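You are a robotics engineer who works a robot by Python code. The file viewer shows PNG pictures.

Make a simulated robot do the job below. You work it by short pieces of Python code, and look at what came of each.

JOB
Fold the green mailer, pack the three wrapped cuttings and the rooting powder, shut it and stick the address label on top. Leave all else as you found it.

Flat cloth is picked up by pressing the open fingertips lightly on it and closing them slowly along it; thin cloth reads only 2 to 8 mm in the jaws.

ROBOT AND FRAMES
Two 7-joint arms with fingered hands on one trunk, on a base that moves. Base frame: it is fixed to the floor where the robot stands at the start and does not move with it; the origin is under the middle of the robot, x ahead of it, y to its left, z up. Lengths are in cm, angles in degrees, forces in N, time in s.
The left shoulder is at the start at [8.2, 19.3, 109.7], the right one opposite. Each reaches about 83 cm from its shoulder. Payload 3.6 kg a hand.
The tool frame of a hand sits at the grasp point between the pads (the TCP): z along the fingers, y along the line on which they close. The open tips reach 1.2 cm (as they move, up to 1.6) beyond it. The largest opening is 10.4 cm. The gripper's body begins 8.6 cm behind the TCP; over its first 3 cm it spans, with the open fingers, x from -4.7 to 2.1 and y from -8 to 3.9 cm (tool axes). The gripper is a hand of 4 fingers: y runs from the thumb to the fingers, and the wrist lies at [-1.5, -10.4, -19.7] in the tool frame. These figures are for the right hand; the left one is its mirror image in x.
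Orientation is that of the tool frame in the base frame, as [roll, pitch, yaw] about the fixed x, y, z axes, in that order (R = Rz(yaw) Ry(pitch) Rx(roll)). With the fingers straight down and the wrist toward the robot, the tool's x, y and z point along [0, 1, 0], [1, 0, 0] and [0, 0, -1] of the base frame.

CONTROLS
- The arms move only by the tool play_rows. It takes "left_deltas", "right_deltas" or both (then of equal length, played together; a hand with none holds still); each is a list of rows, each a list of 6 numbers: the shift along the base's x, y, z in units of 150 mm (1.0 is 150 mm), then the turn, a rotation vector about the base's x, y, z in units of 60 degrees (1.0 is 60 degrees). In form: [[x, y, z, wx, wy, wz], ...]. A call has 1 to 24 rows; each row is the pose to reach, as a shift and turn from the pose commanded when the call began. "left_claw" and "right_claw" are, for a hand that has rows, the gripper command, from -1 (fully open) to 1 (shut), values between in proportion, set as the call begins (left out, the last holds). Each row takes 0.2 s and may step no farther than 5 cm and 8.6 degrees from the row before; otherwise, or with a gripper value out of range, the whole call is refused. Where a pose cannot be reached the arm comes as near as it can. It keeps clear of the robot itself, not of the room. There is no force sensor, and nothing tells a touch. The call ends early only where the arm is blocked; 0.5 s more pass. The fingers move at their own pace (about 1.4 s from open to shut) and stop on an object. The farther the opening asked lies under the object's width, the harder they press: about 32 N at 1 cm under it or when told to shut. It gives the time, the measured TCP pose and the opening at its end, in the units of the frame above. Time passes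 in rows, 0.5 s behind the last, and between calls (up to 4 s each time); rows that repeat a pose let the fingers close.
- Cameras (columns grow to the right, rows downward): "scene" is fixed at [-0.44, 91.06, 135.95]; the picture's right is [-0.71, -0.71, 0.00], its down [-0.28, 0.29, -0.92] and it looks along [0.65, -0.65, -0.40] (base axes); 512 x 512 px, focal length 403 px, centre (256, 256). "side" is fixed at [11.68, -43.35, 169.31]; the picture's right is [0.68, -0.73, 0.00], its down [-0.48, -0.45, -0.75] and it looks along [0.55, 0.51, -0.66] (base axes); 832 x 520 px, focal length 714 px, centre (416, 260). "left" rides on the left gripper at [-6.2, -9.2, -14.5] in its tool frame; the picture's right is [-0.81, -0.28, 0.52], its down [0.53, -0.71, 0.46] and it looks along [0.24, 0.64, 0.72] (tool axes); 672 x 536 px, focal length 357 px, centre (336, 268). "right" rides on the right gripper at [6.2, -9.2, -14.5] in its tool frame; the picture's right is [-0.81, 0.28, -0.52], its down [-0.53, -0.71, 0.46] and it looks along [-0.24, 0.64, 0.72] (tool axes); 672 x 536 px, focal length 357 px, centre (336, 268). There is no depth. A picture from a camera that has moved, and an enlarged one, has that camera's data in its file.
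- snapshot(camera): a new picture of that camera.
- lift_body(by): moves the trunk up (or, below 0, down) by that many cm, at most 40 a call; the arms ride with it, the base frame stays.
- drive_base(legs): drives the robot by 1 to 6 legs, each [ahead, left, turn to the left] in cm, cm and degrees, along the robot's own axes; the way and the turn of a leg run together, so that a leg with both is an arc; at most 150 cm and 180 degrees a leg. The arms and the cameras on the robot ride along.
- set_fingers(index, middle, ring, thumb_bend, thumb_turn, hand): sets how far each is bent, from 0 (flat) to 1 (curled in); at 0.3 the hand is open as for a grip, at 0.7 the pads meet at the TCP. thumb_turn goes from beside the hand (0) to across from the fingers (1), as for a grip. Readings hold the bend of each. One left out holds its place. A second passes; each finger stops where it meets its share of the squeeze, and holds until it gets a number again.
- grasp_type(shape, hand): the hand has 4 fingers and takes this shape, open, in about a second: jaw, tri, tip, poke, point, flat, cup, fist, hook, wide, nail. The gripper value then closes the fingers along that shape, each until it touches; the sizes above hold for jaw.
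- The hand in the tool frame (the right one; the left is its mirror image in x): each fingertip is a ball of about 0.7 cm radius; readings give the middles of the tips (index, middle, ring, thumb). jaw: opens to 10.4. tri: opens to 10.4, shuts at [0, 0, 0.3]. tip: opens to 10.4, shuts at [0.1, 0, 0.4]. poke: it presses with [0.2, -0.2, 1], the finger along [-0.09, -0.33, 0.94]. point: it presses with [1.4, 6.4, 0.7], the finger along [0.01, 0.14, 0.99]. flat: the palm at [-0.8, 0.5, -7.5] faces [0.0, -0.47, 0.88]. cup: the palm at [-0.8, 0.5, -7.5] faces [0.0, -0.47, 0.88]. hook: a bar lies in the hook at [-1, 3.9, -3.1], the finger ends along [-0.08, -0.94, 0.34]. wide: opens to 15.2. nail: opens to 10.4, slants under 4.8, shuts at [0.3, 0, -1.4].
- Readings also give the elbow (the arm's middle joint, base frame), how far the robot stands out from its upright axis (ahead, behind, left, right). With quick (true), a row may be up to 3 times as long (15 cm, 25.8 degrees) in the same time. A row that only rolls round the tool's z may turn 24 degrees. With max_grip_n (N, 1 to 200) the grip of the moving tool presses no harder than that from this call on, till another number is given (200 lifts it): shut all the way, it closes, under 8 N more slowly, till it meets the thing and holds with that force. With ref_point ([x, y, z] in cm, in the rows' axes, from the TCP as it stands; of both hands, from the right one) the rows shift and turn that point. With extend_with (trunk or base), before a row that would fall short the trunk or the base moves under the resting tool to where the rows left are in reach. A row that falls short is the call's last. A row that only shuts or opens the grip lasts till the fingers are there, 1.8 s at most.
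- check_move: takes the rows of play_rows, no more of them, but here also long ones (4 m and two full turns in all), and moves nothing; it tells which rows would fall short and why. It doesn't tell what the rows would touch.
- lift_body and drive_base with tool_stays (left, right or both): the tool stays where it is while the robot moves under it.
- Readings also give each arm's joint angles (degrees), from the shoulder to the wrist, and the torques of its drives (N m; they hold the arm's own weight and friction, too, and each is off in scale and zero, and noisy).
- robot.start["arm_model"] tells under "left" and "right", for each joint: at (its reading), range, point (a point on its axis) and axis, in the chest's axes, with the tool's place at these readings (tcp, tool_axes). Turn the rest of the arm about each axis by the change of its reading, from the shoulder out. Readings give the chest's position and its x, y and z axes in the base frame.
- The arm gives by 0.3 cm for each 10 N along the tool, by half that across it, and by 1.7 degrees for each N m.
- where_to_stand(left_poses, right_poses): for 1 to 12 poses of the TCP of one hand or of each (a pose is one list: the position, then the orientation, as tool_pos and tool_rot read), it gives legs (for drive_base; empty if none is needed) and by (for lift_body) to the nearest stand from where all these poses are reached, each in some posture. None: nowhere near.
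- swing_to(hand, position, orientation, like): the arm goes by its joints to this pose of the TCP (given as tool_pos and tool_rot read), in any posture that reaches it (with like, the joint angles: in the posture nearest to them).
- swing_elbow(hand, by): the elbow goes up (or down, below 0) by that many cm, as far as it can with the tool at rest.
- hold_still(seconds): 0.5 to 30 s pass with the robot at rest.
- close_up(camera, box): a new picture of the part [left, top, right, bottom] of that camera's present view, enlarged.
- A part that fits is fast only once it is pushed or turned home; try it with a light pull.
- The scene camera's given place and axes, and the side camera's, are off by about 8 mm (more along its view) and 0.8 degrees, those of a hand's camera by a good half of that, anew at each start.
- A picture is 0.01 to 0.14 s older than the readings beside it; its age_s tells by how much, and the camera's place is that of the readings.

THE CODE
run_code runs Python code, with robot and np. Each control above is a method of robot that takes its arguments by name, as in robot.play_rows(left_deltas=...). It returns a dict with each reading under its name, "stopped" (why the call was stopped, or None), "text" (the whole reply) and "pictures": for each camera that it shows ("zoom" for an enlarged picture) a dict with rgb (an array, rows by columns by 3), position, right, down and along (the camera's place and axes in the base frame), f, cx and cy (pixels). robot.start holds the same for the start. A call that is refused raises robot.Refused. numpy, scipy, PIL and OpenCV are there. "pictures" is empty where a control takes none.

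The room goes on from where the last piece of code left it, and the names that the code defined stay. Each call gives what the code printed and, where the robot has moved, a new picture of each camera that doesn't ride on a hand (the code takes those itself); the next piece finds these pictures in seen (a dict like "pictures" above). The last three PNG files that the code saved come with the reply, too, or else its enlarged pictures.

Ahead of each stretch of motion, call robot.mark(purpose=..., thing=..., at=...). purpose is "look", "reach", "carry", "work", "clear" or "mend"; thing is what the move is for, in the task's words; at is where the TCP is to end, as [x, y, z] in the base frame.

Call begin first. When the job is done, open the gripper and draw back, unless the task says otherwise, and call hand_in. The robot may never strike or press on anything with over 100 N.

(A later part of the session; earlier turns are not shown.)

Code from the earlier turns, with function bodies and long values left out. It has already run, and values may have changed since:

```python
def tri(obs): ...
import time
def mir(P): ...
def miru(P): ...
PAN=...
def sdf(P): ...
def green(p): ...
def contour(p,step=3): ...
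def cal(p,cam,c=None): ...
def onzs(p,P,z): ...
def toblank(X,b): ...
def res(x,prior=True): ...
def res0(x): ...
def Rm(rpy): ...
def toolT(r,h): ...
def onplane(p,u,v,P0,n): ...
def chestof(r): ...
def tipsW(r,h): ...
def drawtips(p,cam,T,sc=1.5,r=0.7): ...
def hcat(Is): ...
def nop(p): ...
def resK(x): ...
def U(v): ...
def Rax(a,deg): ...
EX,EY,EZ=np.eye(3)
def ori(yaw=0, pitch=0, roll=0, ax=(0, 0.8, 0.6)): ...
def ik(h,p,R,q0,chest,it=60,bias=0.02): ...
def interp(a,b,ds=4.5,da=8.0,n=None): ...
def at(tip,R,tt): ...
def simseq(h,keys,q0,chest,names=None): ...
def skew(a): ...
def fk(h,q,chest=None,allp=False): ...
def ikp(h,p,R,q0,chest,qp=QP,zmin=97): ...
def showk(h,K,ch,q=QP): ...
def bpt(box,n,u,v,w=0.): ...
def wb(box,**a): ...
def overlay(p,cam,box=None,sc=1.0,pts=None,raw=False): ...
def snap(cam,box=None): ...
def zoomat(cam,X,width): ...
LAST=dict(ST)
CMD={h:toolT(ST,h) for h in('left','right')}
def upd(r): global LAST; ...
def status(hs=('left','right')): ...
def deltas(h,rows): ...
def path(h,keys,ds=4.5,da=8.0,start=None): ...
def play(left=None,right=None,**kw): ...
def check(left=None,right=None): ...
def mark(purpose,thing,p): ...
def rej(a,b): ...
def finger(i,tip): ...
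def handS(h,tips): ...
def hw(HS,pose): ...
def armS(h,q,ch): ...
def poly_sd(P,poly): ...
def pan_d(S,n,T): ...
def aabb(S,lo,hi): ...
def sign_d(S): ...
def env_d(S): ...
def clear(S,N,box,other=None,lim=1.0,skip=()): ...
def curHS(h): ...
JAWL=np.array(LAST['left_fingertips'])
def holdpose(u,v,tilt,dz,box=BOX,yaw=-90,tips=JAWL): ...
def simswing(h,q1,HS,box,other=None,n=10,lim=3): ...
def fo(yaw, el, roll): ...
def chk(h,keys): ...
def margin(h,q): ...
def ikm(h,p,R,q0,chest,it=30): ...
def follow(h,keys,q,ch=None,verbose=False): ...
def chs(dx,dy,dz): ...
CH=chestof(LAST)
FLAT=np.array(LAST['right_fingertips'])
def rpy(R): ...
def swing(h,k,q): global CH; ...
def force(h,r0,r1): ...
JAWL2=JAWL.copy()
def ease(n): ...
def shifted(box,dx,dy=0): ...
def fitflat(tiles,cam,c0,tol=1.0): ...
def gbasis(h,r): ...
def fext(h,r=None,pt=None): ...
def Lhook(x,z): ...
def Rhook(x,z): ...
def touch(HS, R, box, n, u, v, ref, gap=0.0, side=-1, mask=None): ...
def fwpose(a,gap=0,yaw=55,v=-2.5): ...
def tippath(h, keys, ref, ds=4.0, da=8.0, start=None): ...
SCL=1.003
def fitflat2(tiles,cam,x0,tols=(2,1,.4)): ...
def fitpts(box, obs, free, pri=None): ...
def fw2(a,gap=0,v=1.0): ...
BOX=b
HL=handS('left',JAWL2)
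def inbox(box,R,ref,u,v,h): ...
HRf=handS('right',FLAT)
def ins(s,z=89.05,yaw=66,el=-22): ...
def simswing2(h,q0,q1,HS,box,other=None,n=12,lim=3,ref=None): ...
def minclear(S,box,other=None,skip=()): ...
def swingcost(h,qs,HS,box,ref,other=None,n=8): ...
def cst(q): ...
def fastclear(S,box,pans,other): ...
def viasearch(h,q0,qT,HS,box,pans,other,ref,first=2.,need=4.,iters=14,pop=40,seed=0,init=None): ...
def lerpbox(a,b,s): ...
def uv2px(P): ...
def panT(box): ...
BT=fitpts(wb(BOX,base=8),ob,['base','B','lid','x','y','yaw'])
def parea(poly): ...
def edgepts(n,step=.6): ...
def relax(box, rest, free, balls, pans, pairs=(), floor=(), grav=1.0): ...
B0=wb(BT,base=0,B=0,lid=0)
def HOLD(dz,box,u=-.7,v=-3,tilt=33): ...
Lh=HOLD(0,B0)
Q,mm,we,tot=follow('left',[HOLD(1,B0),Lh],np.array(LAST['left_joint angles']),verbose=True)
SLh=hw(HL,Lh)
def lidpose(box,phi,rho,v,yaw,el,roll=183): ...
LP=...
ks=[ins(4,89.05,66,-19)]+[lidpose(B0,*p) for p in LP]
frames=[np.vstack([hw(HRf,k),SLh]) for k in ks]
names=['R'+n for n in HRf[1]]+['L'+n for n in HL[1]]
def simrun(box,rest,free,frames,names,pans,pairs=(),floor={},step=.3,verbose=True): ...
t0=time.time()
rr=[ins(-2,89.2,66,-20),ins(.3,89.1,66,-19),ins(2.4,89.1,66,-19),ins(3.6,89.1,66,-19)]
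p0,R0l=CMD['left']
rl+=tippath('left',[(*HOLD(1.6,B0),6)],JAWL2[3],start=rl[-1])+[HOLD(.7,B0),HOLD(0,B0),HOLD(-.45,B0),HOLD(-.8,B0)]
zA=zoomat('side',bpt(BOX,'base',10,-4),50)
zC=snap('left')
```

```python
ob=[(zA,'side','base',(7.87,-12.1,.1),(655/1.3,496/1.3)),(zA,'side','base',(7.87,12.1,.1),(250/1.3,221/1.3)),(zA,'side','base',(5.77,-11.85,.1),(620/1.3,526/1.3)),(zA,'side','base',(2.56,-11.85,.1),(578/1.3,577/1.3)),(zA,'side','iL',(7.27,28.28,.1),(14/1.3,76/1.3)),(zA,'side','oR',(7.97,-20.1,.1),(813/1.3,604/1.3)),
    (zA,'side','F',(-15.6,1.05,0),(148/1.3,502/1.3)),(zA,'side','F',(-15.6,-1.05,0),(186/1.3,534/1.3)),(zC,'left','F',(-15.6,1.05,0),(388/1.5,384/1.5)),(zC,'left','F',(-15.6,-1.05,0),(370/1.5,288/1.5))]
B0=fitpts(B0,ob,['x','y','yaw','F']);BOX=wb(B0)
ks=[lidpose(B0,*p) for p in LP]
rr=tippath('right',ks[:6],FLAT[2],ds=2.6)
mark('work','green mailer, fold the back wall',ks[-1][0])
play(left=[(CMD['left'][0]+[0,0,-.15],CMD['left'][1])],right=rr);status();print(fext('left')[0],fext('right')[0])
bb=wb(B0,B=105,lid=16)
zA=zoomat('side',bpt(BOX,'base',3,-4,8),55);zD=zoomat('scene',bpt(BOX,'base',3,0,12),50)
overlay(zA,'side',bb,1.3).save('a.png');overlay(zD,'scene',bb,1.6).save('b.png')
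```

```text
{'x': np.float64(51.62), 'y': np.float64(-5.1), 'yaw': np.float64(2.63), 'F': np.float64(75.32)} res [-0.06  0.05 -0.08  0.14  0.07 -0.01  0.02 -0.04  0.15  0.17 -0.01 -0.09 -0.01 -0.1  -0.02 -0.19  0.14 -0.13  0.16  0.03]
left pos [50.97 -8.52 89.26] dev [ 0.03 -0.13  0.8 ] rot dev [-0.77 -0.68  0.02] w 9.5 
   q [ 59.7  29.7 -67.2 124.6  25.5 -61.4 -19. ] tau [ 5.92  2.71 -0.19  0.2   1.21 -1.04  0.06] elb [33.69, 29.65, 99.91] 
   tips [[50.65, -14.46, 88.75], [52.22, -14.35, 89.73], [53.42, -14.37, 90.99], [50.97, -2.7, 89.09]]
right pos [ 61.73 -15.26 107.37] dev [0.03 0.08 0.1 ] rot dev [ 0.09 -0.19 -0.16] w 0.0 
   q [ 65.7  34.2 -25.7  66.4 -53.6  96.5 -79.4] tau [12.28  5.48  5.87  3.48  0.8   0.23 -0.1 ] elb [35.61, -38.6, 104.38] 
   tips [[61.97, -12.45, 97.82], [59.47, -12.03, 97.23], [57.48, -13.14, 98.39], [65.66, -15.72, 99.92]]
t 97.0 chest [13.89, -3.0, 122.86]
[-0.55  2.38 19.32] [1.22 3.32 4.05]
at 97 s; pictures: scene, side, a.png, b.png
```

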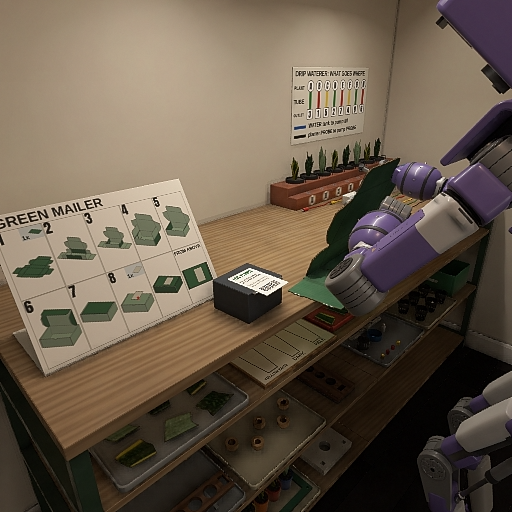

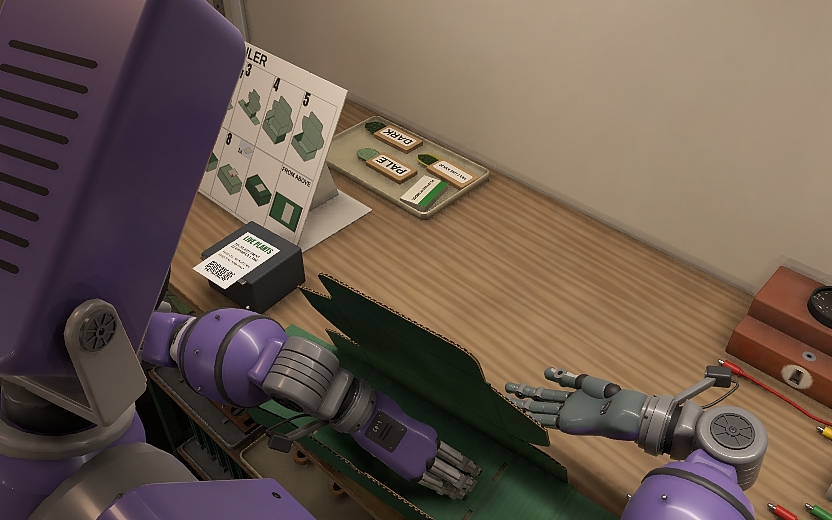

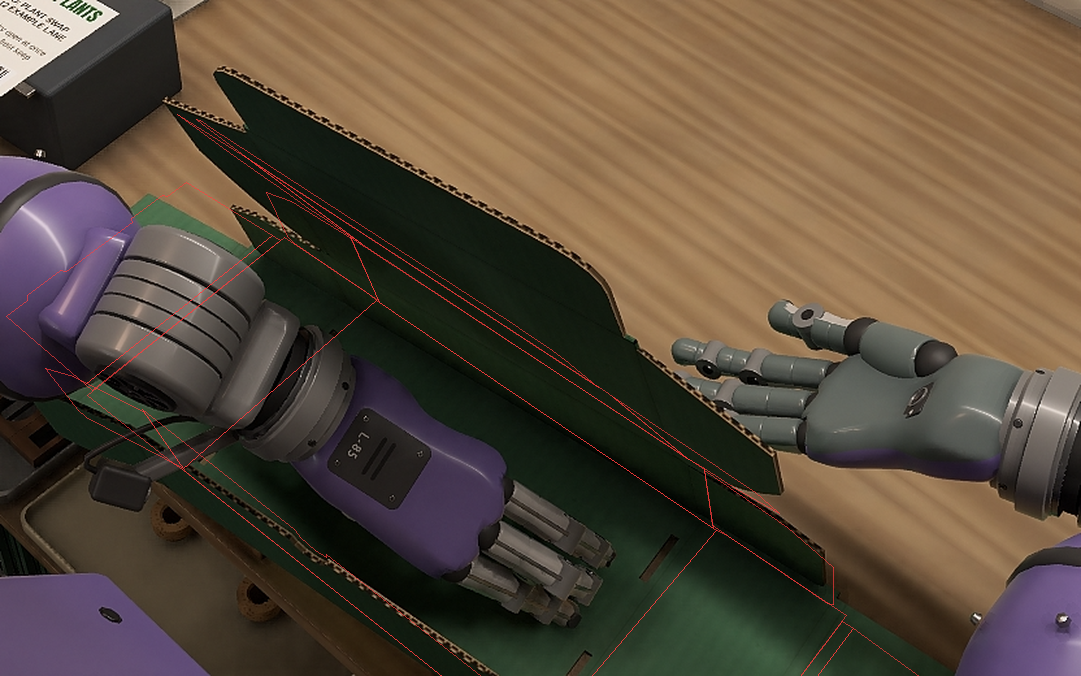

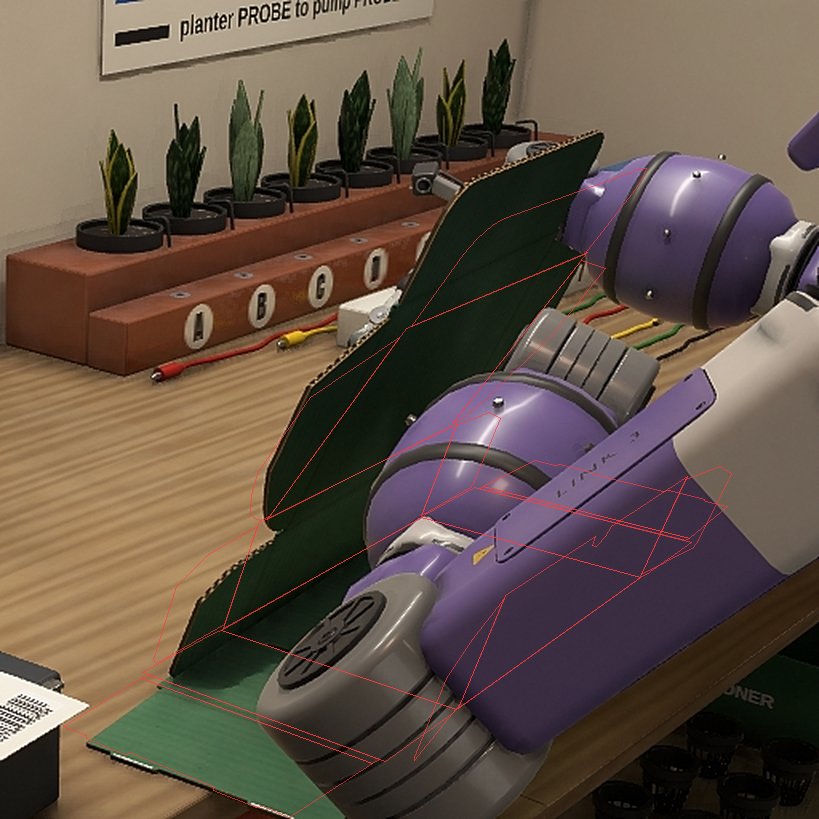

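```python
def P_(n,u,v,w=0): return n,(u*SCL,v*SCL,w)
ob=[(zA,'side',*P_('base',5.75,-11.85,.1),(679/1.3,540/1.3)),(zA,'side',*P_('base',2.55,-11.85,.1),(645/1.3,581/1.3)),(zA,'side',*P_('iL',7.25,28.2,.1),(148/1.3,194/1.3)),(zD,'scene',*P_('iL',7.25,28.2,.1),(86/1.6,744/1.6)),(zA,'side',*P_('oR',7.95,-20.05,.1),(841/1.3,597/1.3)),
 (zA,'side',*P_('eBL',13.8,19.4),(232/1.3,207/1.3)),(zD,'scene',*P_('eBL',13.8,19.4),(197/1.6,600/1.6)),(zA,'side',*P_('eBR',13.8,-19.4),(825/1.3,553/1.3)),
 (zA,'side',*P_('fL',27.8,17.8),(165/1.3,99/1.3)),(zD,'scene',*P_('fL',27.8,17.8),(306/1.6,388/1.6)),(zA,'side',*P_('fR',27.8,-17.8),(776/1.3,457/1.3)),(zA,'side',*P_('lid',30.75,-11.08),(636/1.3,341/1.3)),
 (zA,'side',*P_('F',-15.55,1.05),(279/1.3,529/1.3)),(zA,'side',*P_('F',-15.55,-1.05),(325/1.3,559/1.3))]
B1=fitpts(bb,ob,['x','y','yaw','B','lid','F'])
B0=wb(B1,B=0,lid=0)
SLh=hw(handS('left',LAST['left_fingertips']),toolT(LAST,'left'))
print(clear(SLh,HL[1],B1,None,3)); print(toblank(tipsW(LAST,'left'),np.r_[B0['c'],B0['yaw'],0,1,1]))
LP2=[(104,10,-9.5,98,-21),(116,9.4,-9.8,97,-26),(125,9,-10,95,-29),(130.5,8.8,-10,94,-30)]
ks=[CMD['right']]+[lidpose(B0,*p) for p in LP2]
frames=[np.vstack([hw(HRf,k),SLh]) for k in ks]
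out,rest=simrun(B1,{'B':.72*(B1['a']['B']-29.5)},['B','lid','fR','fL','tuck','eBR'],frames,names,['B','lid','fR','fL','tuck','eBR'],floor={'eBR':.25})
print(clear(SLh,HL[1],out[-1],None,2),chk('right',ks[1:]))
```

```text
{'x': np.float64(51.1), 'y': np.float64(-4.67), 'yaw': np.float64(6.05), 'B': np.float64(108.07), 'lid': np.float64(3.36), 'F': np.float64(76.36)} res [-0.08  0.03 -0.01  0.15  0.24  0.   -0.01 -0.04 -0.21 -0.12  0.06 -0.09  0.02  0.09 -0.16  0.03  0.15  0.11  0.14 -0.1  -0.16 -0.55 -0.29  0.13  0.55  0.36
 -0.06  0.03]
table:0.03(idxT) base:-0.17(idxT) F:1.68(palm) oR:1.92(idxT)
[[-1.48 -9.7 ]
 [ 0.09 -9.75]
 [ 1.29 -9.9 ]
 [ 0.08  1.97]]
B 105 lid 15 fR 0 fL 0 tuck 0 eBR 0 | lid/RringT 1.5
B 105 lid 15 fR 0 fL 0 tuck 0 eBR 0 | lid/RringT 1.5
B 119 lid 5 fR 0 fL 0 tuck -1 eBR 0 | lid/RringT 2.4 tuck/Lwrist 0.2
B 131 lid -11 fR 0 fL 0 tuck -2 eBR 1 | lid/RringT 3.6 tuck/Lwrist 0.6
B 137 lid -21 fR 0 fL 0 tuck -3 eBR 1 | lid/RringT 4.4 tuck/Lwrist 0.8
rest {'B': 78, 'lid': 0, 'fR': 0, 'fL': 0, 'tuck': 0, 'eBR': 0}
table:0.03(idxT) base:-0.17(idxT) F:1.68(palm) B:1.04(ring2) lid:0.11(wrist) fL:1.32(wrist) fR:1.47(ring2) tuck:-0.03(wrist) oR:1.92(idxT) every row is in reach
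at 99 s; pictures: scene, side
```

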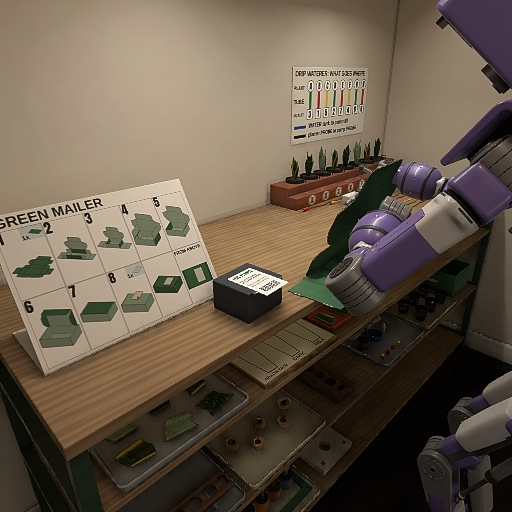

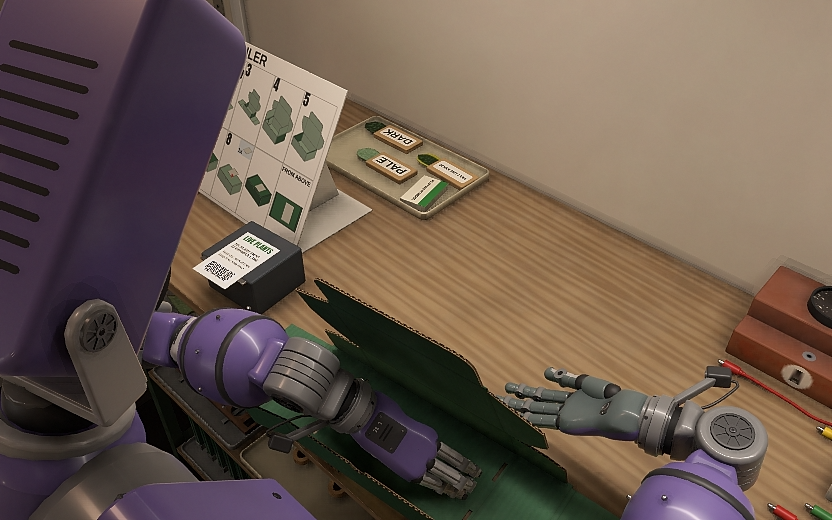

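```python
def rollabout(k,pt,ax,deg): Rr=Rax(ax,deg);return (pt+Rr@(k[0]-pt),Rr@k[1])
kl=CMD['left'];kl=rollabout(kl,kl[0]+kl[1]@JAWL[0],EX,-1.4);print((kl[0]+kl[1]@JAWL[3])-(CMD['left'][0]+CMD['left'][1]@JAWL[3]))
rr=[CMD['right']]+[lidpose(B0,*p) for p in[(110,9.7,-9.2,97,-23),(117,9.4,-9.6,96,-26),(123,9.1,-9.8,95,-28),(127.5,8.9,-10,94,-29),(130.5,8.8,-10,94,-30)]]
play(left=[kl],right=rr);status();print(fext('left')[0],fext('right')[0],LAST['right_fingertips'])
bb=out[-1]
zA=zoomat('side',bpt(BOX,'base',0,-2,8),55);zD=zoomat('scene',bpt(BOX,'base',3,0,12),50);zB=snap('right')
overlay(zA,'side',bb,1.3).save('a.png');overlay(zD,'scene',bb,1.6).save('b.png');overlay(zB,'right',bb,1.4).save('c.png')
```

```text
[ 0.    0.   -0.28]
left pos [50.78 -8.62 89.22] dev [-0.16 -0.24  0.9 ] rot dev [-0.05 -0.4  -0.01] w 9.44 
   q [ 59.3  30.  -67.1 124.7  25.7 -60.5 -19. ] tau [ 6.95  3.45  1.4  -1.19  0.6  -1.03  0.22] elb [33.21, 29.68, 99.8] 
   tips [[50.48, -14.47, 88.84], [52.03, -14.44, 89.75], [53.24, -14.46, 91.01], [51.0, -2.76, 89.03]]
right pos [ 58.17 -14.93 104.98] dev [-0.01  0.15  0.39] rot dev [ 0.33 -0.45 -0.56] w 0.0 
   q [ 57.6  41.4 -25.1  82.8 -57.9  88.2 -75.3] tau [ 8.25  6.7   3.7   2.9  -0.14  0.96 -0.07] elb [31.77, -41.92, 103.42] 
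   tips [[58.85, -13.6, 95.14], [56.41, -13.15, 94.39], [54.66, -13.85, 95.84], [62.29, -16.7, 97.84]]
t 103.1 chest [13.89, -2.93, 122.88]
[-4.78  3.03 20.46] [3.93 1.74 8.92] [[1.22, 9.58, -2.42], [-1.11, 10.64, -1.99], [-2.99, 9.19, -1.91], [4.09, 5.67, -4.71]]
at 104 s; pictures: scene, side, a.png, b.png, c.png
```

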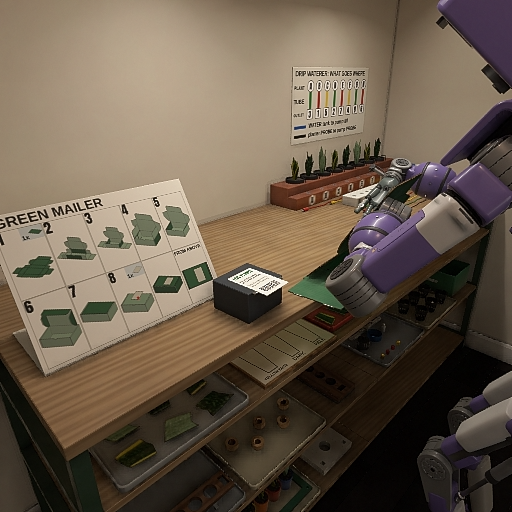

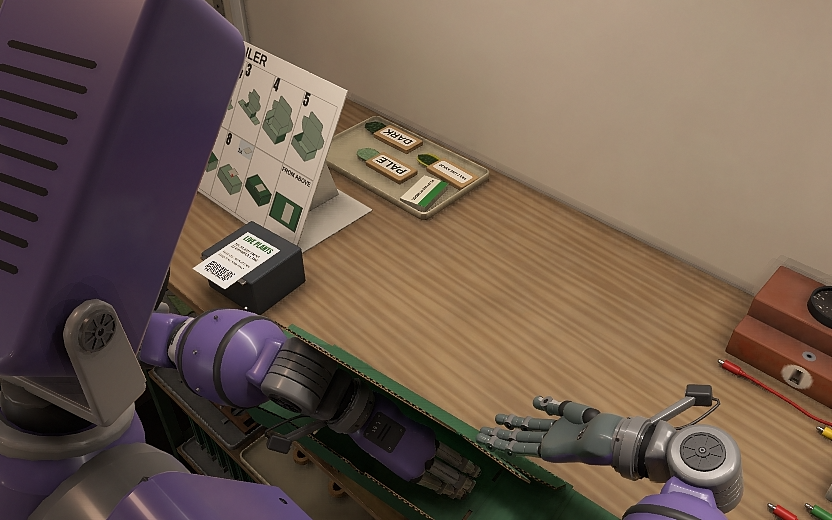

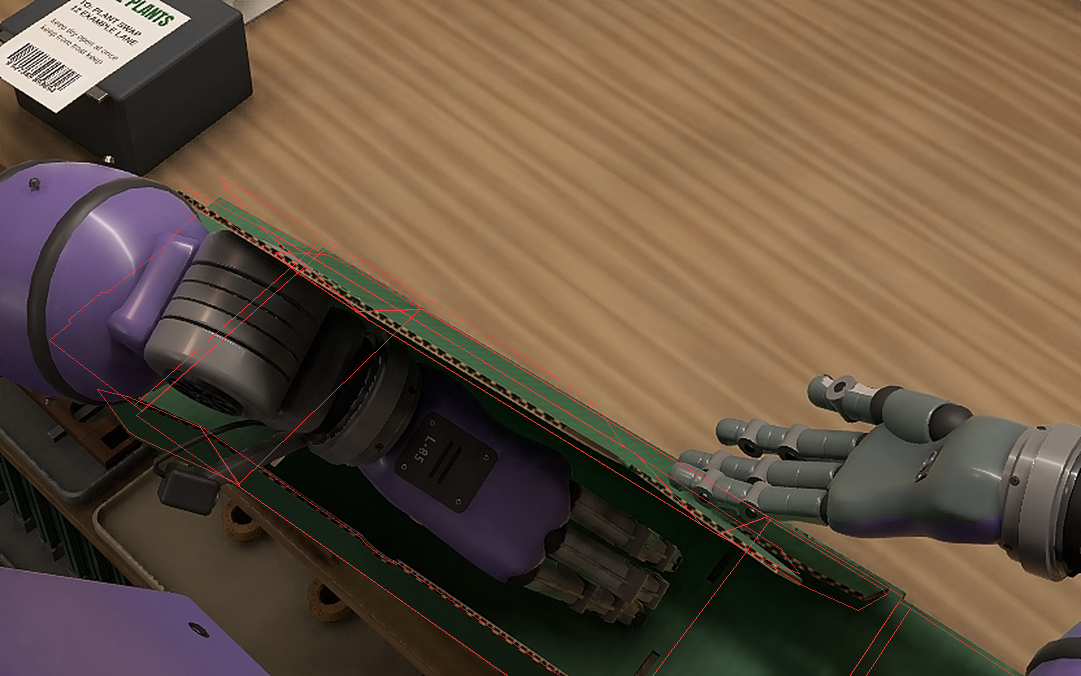

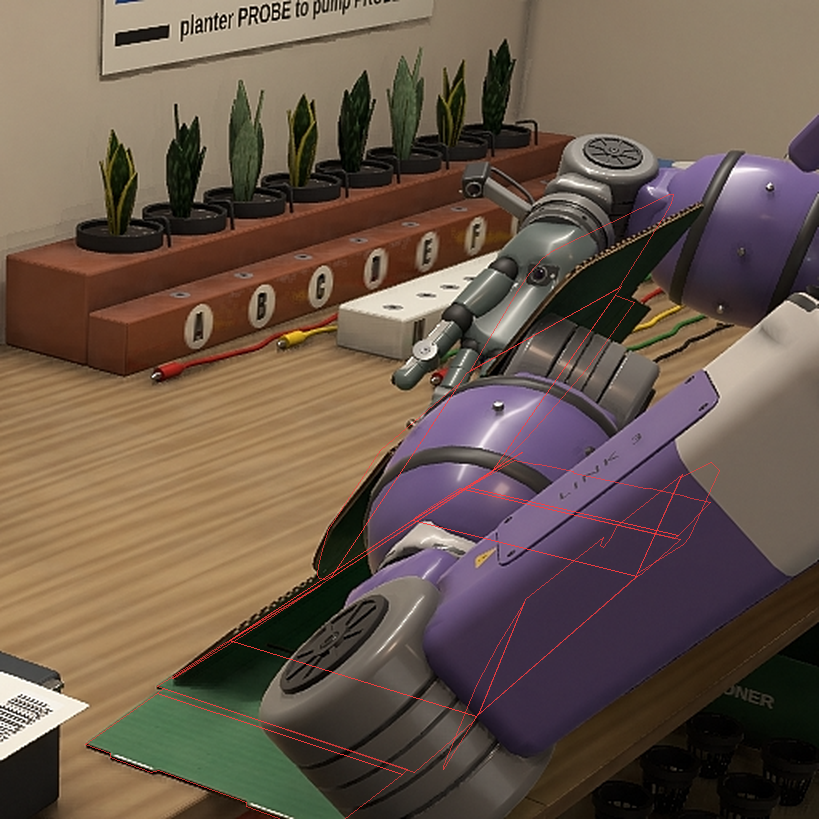

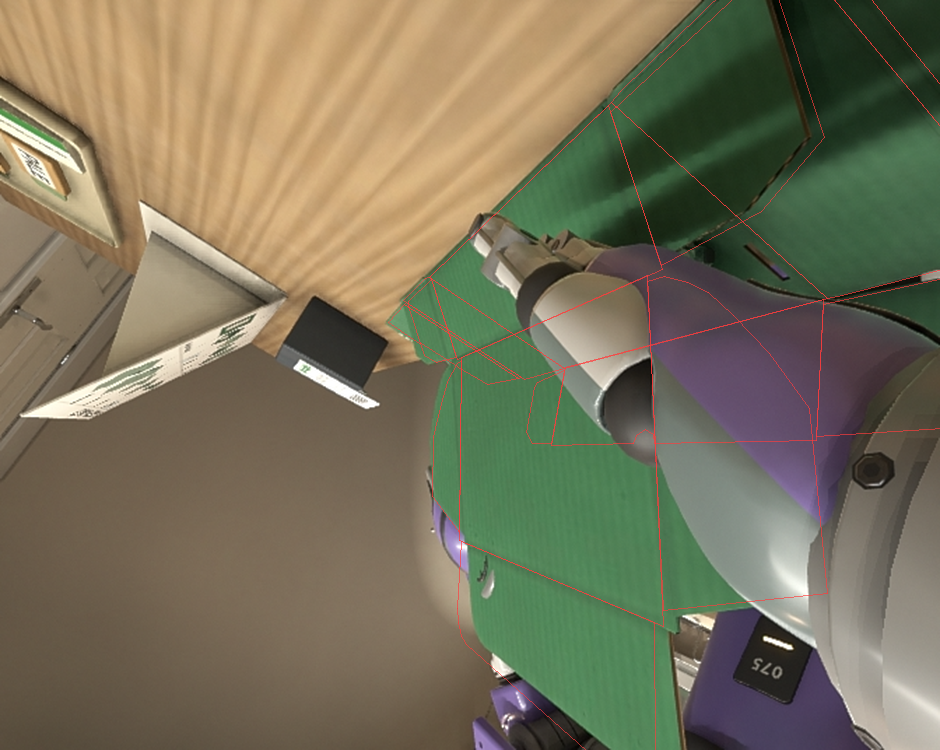

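```python
ob=[(zD,'scene',*P_('iL',7.25,28.2,.1),(86/1.6,745/1.6)),(zA,'side',*P_('oR',7.95,-20.05,.1),(905/1.3,595/1.3)),(zA,'side',*P_('eBR',13.8,-19.4),(886/1.3,591/1.3)),(zB,'right',*P_('eBR',13.8,-19.4),(810/1.4,136/1.4)),
 (zB,'right',*P_('eBL',13.8,19.4),(421/1.4,360/1.4)),(zB,'right',*P_('iL',7.25,28.2,.1),(389/1.4,322/1.4)),(zB,'right',*P_('lid',30.75,-11.08),(677/1.4,632/1.4)),(zB,'right',*P_('lid',30.75,11.08),(463/1.4,544/1.4)),(zB,'right',*P_('base',7.85,-12.1),(607/1.4,101/1.4))]
B1=fitpts(bb,ob,['x','y','yaw','B','lid','eBR','eBL'])
print(clear(hw(handS('left',LAST['left_fingertips']),toolT(LAST,'left')),HL[1],B1,None,2))
```

```text
{'x': np.float64(51.19), 'y': np.float64(-4.96), 'yaw': np.float64(6.13), 'B': np.float64(117.46), 'lid': np.float64(10.37), 'eBR': np.float64(5.9), 'eBL': np.float64(12.11)} res [ 0.14 -0.21  0.2   0.1  -0.49 -0.19 -0.15 -0.14  0.01 -0.27  0.01  0.11 -0.09  0.04  0.07 -0.05  0.25 -0.09]
table:0.12(idxT) base:-0.08(idxT) F:1.48(palm) lid:-0.12(wrist) fL:0.98(wrist) tuck:-0.46(wrist)
at 104 s; pictures: none, as the robot has not moved
```

```python
z1=zoomat('scene',bpt(bb,'B',14,14),16);z2=zoomat('side',bpt(bb,'B',14,-14),18)
bb2=wb(B1,B=132,lid=-12,eBR=0,eBL=0)
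overlay(z1,'scene',bb2,1.8).save('a.png');overlay(z2,'side',bb2,1.3).save('b.png');overlay(zB,'right',bb2,1.4).save('c.png')
```

```text
at 106 s; pictures: a.png, b.png, c.png
```

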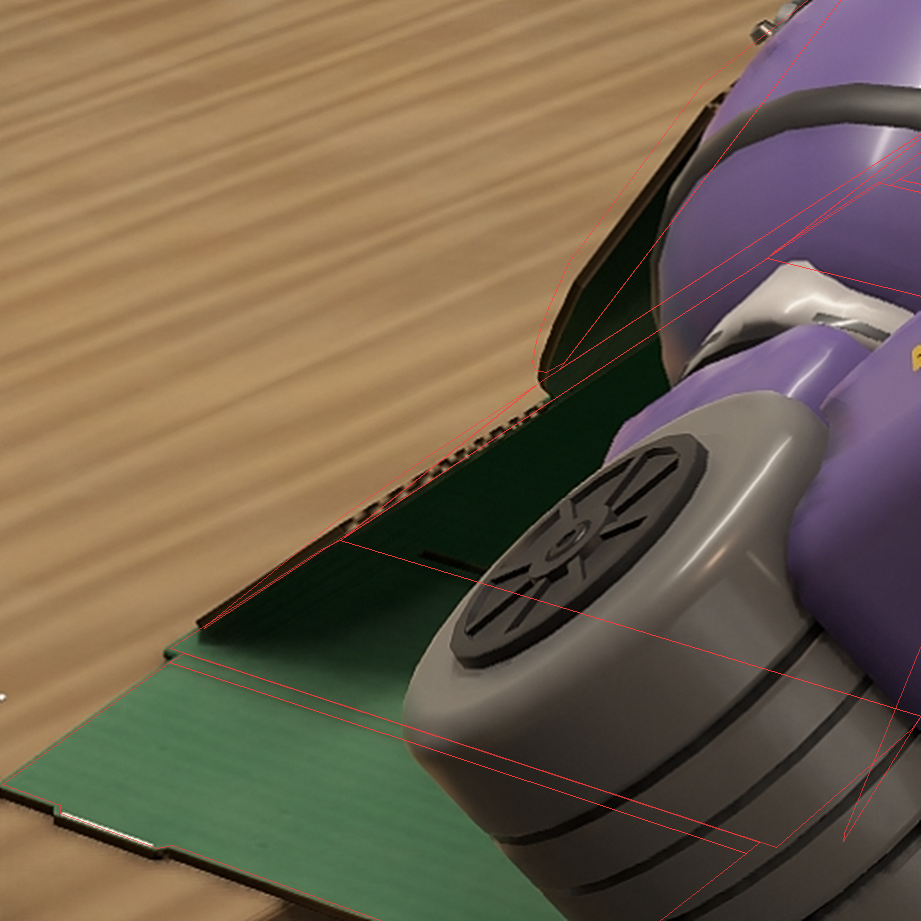

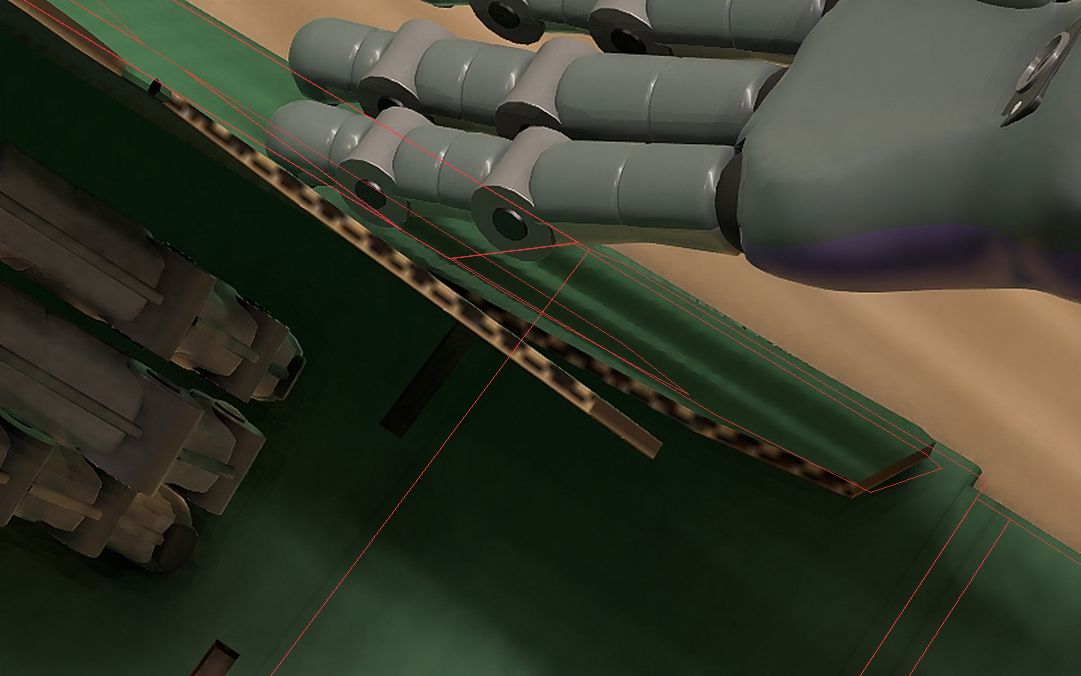

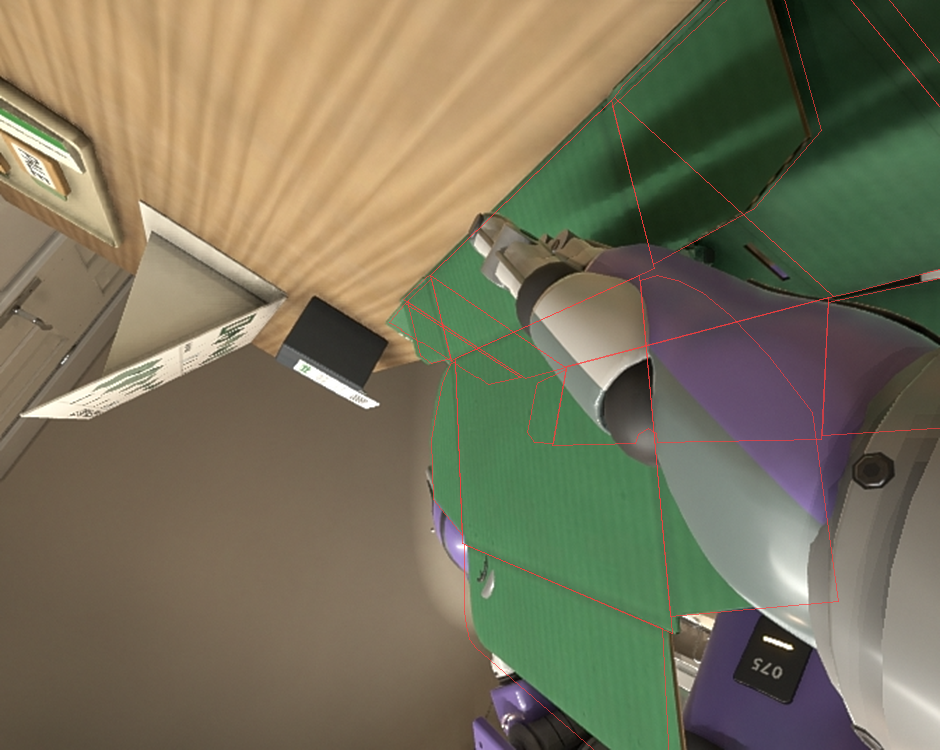

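```python
B0=wb(B1,B=0,lid=0,eBR=0,eBL=0);B0['c']=np.array([51.15,-4.8])
rr=[lidpose(B0,*p) for p in[(133.5,8.65,-10,94,-30),(136.5,8.5,-10,94,-30)]]
play(right=rr);print(fext('left')[0],fext('right')[0],LAST['right_fingertips'])
z1=zoomat('scene',bpt(bb,'B',14,14),16);overlay(z1,'scene',wb(B0,B=140,lid=-20),1.6).save('c.png')
rr=[lidpose(B0,*p) for p in[(124,8.9,-10,94,-29),(108,9.3,-10,96,-26),(92,9.6,-10.3,96,-23),(77,9.8,-11,96,-21),(62,10,-12.5,95,-20),(50,10,-15,94,-20)]]
for k in rr:print(clear(hw(HRf,k),HRf[1],wb(B0,B=68),None,1.5),end=' | ')
print(chk('right',rr))
mark('clear','green mailer, back wall',rr[-1][0])
play(right=rr);status()
bb=wb(B0,B=75,lid=-5)
zA=zoomat('side',bpt(BOX,'base',8,-2,10),60);zD=zoomat('scene',bpt(BOX,'base',8,0,14),50)
overlay(zA,'side',bb,1.3).save('a.png');overlay(zD,'scene',bb,1.6).save('b.png')
```

```text
[-3.24  2.5  19.01] [ 7.62 -0.91 15.1 ] [[1.22, 9.58, -2.42], [-1.11, 10.64, -1.99], [-3.23, 9.47, -2.22], [4.09, 5.67, -4.71]]
fR:0.47(thT) | B:1.07(idx2) eBR:1.23(idx2) lid:0.81(idx2) fR:-0.78(ths2) | B:1.36(midT) lid:-0.48(idxT) fR:-0.82(idxs0) | lid:-0.21(mids2) fR:-0.52(mid1) | lid:0.98(ringT) fR:0.09(ring2) |  | right hand would fall short: row 5, 6 (row 5: the arm is stretched; short by 1.0 cm and 0.0 degrees; the last pose is in reach with the trunk moved by -10.0 cm; with extend_with the robot looks for a place from which the rows are 
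left pos [50.89 -8.49 89.15] dev [-0.05 -0.11  0.83] rot dev [ 0.46 -0.48  0.12] w 9.39 
   q [ 59.4  29.9 -67.2 124.7  25.5 -61.1 -18.9] tau [ 6.47  2.51  1.47 -0.17  0.58 -0.59  0.24] elb [33.53, 29.58, 99.83] 
   tips [[50.53, -14.44, 88.88], [52.15, -14.32, 89.63], [53.36, -14.34, 90.89], [51.09, -2.63, 89.01]]
right pos [ 68.38 -17.74 106.83] dev [-2.77  2.79  1.65] rot dev [-0.3  -0.28  1.52] w 0.0 
   q [  92.6   19.8  -33.7    9.5  -63.   113.2 -103.2] tau [16.09  2.64  2.46  3.53  0.92  0.3  -0.14] elb [44.73, -31.33, 113.85] 
   tips [[68.64, -14.83, 97.31], [66.15, -14.37, 96.73], [64.27, -15.49, 97.36], [72.28, -18.18, 99.37]]
t 112.0 chest [13.89, -2.94, 122.87]
at 112 s; pictures: scene, side, c.png, a.png, b.png
```

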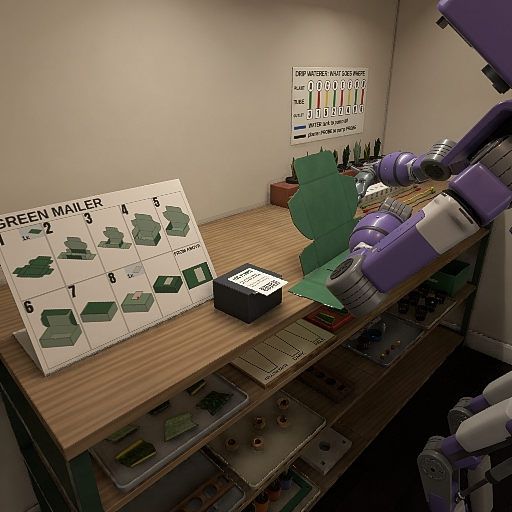

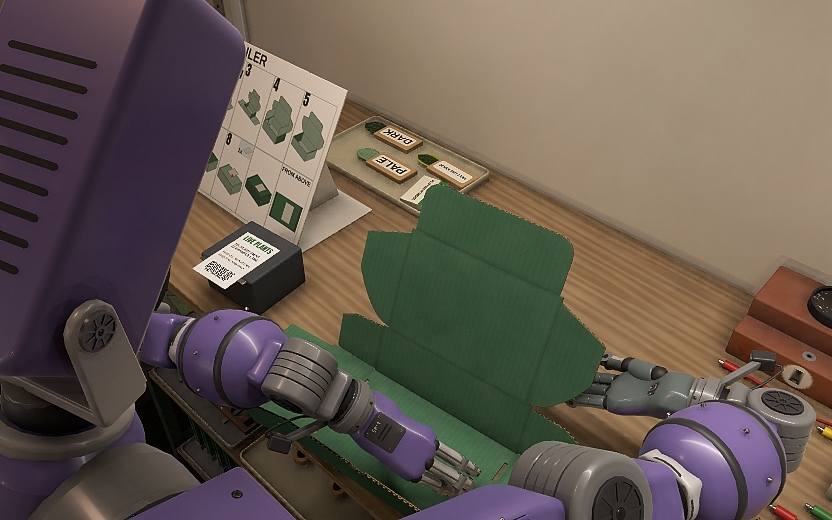

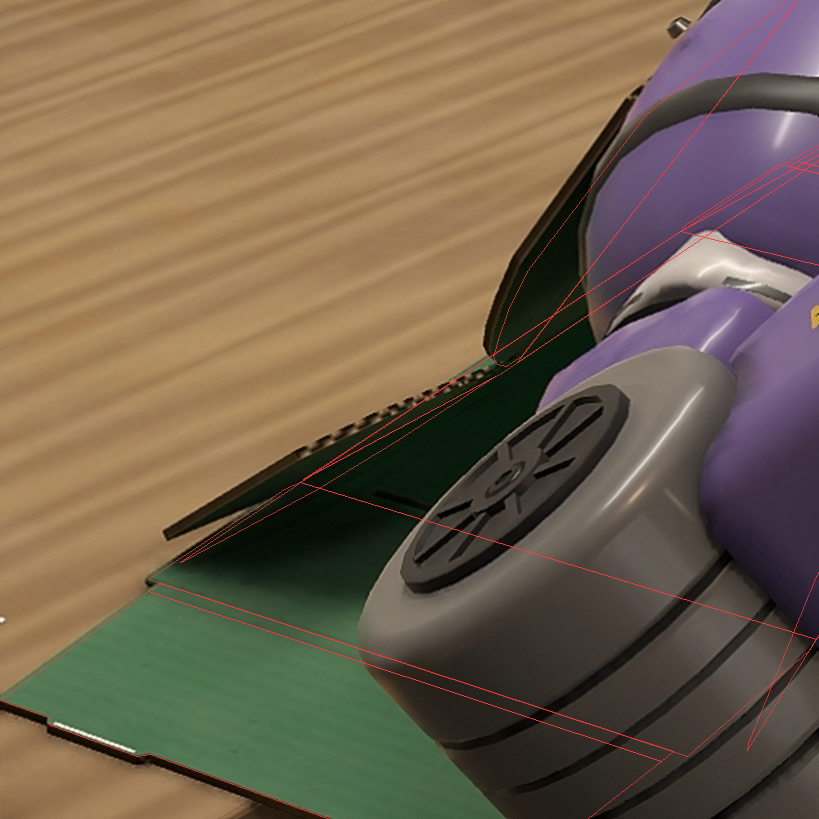

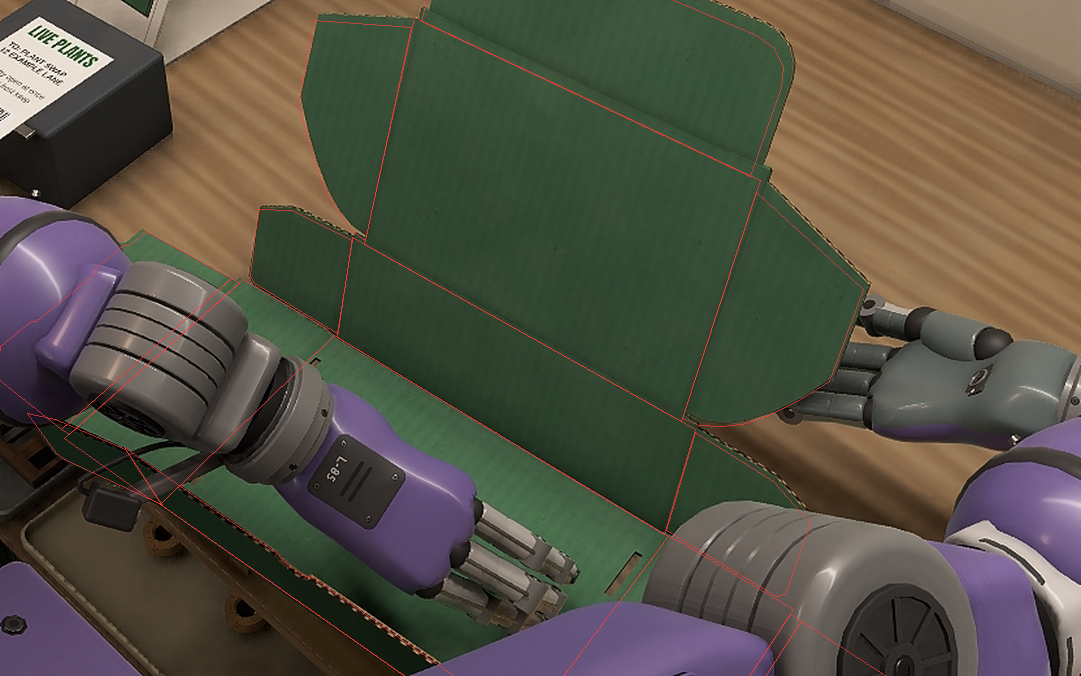

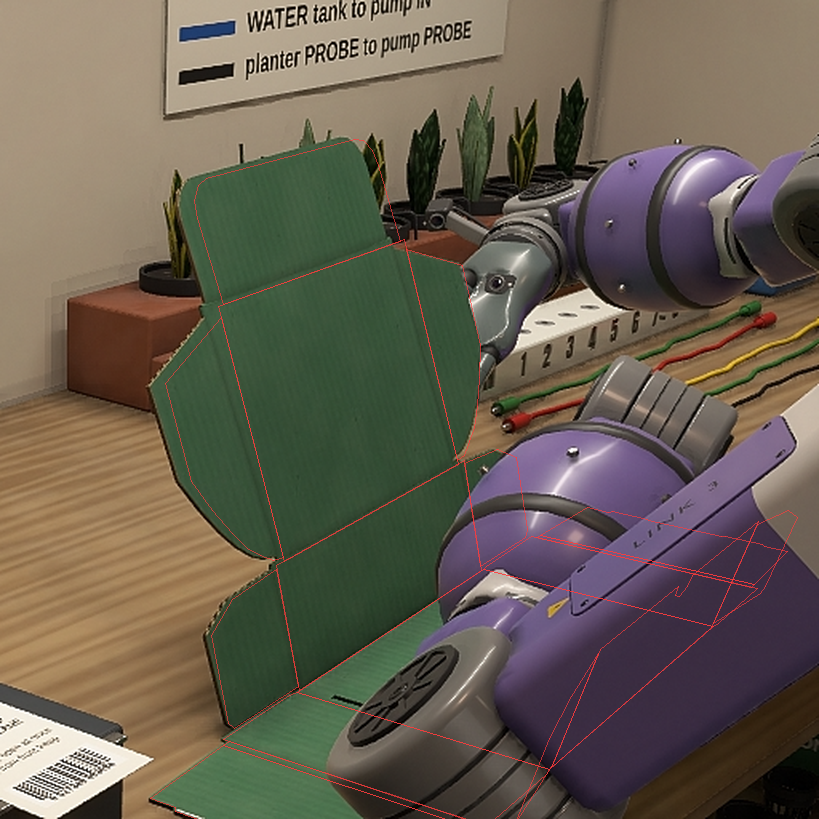

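```python
import time
print(bb)
print(CMD)
print({k:(v if not isinstance(v,np.ndarray) else v.round(2).tolist()) for k,v in PAN.items()} if isinstance(PAN,dict) else PAN)
ps=robot.snapshot(camera='side')['pictures']['side']
pc=robot.snapshot(camera='scene')['pictures']['scene']
from PIL import Image
Image.fromarray(ps['rgb']).save('a.png'); Image.fromarray(pc['rgb']).resize((1024,1024)).save('b.png')
```

```text
{'c': array([51.15, -4.8 ]), 'yaw': np.float64(6.1276223176672024), 'a': {'base': 0, 'F': np.float64(76.35669604925526), 'B': 75, 'eFL': np.float64(-9.128343369055685), 'eFR': -5, 'eBL': 0, 'eBR': 0, 'lid': -5, 'fL': np.float64(0.2060950332814985), 'fR': np.float64(0.2061017221019492), 'tuck': np.float64(-2.7583642304210856), 'oL': 0.0, 'sL': 0.0, 'iL': 0.0, 'oR': 0.0, 'sR': 0.0, 'iR': 0.0}}
{'left': (array([50.94, -8.38, 88.32]), array([[ 0.84,  0.02,  0.54],
       [ 0.03, -1.  , -0.03],
       [ 0.54,  0.04, -0.84]])), 'right': (array([ 71.15, -20.53, 105.18]), array([[ 0.99, -0.12, -0.11],
       [ 0.16,  0.5 ,  0.85],
       [-0.05, -0.86,  0.52]]))}
{'base': (None, [(-7.873549999999999, -12.25666), (-7.873549999999999, 12.25666), (7.873549999999999, 12.25666), (7.873549999999999, -12.25666)], None, None), 'F': ('base', [(-7.873549999999999, -12.035999999999998), (-7.873549999999999, 12.035999999999998), (-15.596649999999999, 12.035999999999998), (-15.596649999999999, 1.05315), (-14.9447, 0.8525499999999999), (-14.543499999999998, 0.0), (-14.9447, -0.8525499999999999), (-15.596649999999999, -1.05315), (-15.596649999999999, -12.035999999999998)], (-7.873549999999999, 0.0), (0, 1)), 'B': ('base', [(7.873549999999999, -12.035999999999998), (7.873549999999999, 12.035999999999998), (15.596649999999999, 12.035999999999998), (15.596649999999999, -12.035999999999998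)], (7.873549999999999, 0.0), (0, -1)), 'eFL': ('F', [(-8.17445, 12.035999999999998), (-8.17445, 19.057), (-8.625799999999998, 19.458199999999998), (-13.841399999999998, 19.458199999999998), (-15.095149999999999, 16.90055), (-15.396049999999997, 12.035999999999998)], (0.0, 12.035999999999998), (1, 0)), 'eFR': ('F', [(-8.17445, -12.035999999999998), (-8.17445, -19.057), (-8.625799999999998, -19.458199999999998), (-13.841399999999998, -19.458199999999998), (-15.095149999999999, -16.90055), (-15.396049999999997, -12.035999999999998)], (0.0, -12.035999999999998), (-1, 0)), 'eBL': ('B', [(8.17445, 12.035999999999998), (8.17445, 19.057), (8.625799999999998, 19.458199999999998), (13.841399999999998, 19.458199999999998), (15.095149999999999, 16.90055), (15.396049999999997, 12.035999999999998)], (0.0, 12.035999999999998), (1, 0)), 'eBR': ('B', [(8.17445, -12.035999999999998), (8.17445, -19.057), (8.625799999999998, -19.458199999999998), (13.841399999999998, -19.458199999999998), (15.095149999999999, -16.90055), (15.396049999999997, -12.035999999999998)], (0.0, -12.035999999999998), (-1, 0)), 'lid': ('B', [(15.596649999999999, -11.11324), (15.596649999999999, 11.11324), (30.842249999999996, 11.11324), (30.842249999999996, -11.11324)], (15.596649999999999, 0.0), (0, -1)), 'fL': ('lid', [(15.847399999999999, 11.11324), (15.9477, 12.136299999999999), (16.59965, 13.3399), (17.3519, 14.342899999999998), (18.5555, 15.396049999999997), (20.260599999999997, 16.6498), (22.266599999999997, 17.853399999999997), (27.883399999999998, 17.853399999999997), (30.190299999999997, 11.11324)], (0.0, 11.11324), (1, 0)), 'fR': ('lid', [(15.847399999999999, -11.11324), (15.9477, -12.136299999999999), (16.59965, -13.3399), (17.3519, -14.342899999999998), (18.5555, -15.396049999999997), (20.260599999999997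, -16.6498), (22.266599999999997, -17.853399999999997), (27.883399999999998, -17.853399999999997), (30.190299999999997, -11.11324)], (0.0, -11.11324), (-1, 0)), 'tuck': ('lid', [(30.842249999999996, 10.58165), (35.907399999999996, 10.58165), (36.910399999999996, 10.3309), (37.66264999999999, 9.57865), (37.913399999999996, 8.5255), (37.913399999999996, -8.5255), (37.66264999999999, -9.57865), (36.910399999999996, -10.3309), (35.907399999999996, -10.58165), (30.842249999999996, -10.58165)], (30.842249999999996, 0.0), (0, -1)), 'oL': ('base', [(-7.873549999999999, 12.25666), (-7.97385, 12.938699999999999), (-7.97385, 20.110149999999997), (7.97385, 20.110149999999997), (7.97385, 12.938699999999999), (7.873549999999999, 12.25666)], (0.0, 12.25666), (1, 0)), 'sL': ('oL', [(-7.572649999999999, 20.110149999999997), (-7.572649999999999, 20.762099999999997), (7.572649999999999, 20.762099999999997), (7.572649999999999, 20.110149999999997)], (0.0, 20.110149999999997), (1, 0)), 'iL': ('sL', [(-7.572649999999999, 20.762099999999997), (-7.271749999999999, 28.284599999999998), (-5.66695, 28.284599999999998), (-5.466349999999999, 28.585499999999996), (-2.8585499999999997, 28.585499999999996), (-2.6579499999999996, 28.284599999999998), (2.6579499999999996, 28.284599999999998), (2.8585499999999997, 28.585499999999996), (5.466349999999999, 28.585499999999996), (5.66695, 28.284599999999998), (7.271749999999999, 28.284599999999998), (7.572649999999999, 20.762099999999997)], (0.0, 20.762099999999997), (1, 0)), 'oR': ('base', [(-7.873549999999999, -12.25666), (-7.97385, -12.938699999999999), (-7.97385, -20.110149999999997), (7.97385, -20.110149999999997), (7.97385, -12.938699999999999), (7.873549999999999, -12.25666)], (0.0, -12.25666), (-1, 0)), 'sR': ('oR', [(-7.572649999999999, -20.110149999999997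), (-7.572649999999999, -20.762099999999997), (7.572649999999999, -20.762099999999997), (7.572649999999999, -20.110149999999997)], (0.0, -20.110149999999997), (-1, 0)), 'iR': ('sR', [(-7.572649999999999, -20.762099999999997), (-7.271749999999999, -28.284599999999998), (-5.66695, -28.284599999999998), (-5.466349999999999, -28.585499999999996), (-2.8585499999999997, -28.585499999999996), (-2.6579499999999996, -28.284599999999998), (2.6579499999999996, -28.284599999999998), (2.8585499999999997, -28.585499999999996), (5.466349999999999, -28.585499999999996), (5.66695, -28.284599999999998), (7.271749999999999, -28.284599999999998), (7.572649999999999, -20.762099999999997)], (0.0, -20.762099999999997), (-1, 0))}
at 114 s; pictures: a.png, b.png
```

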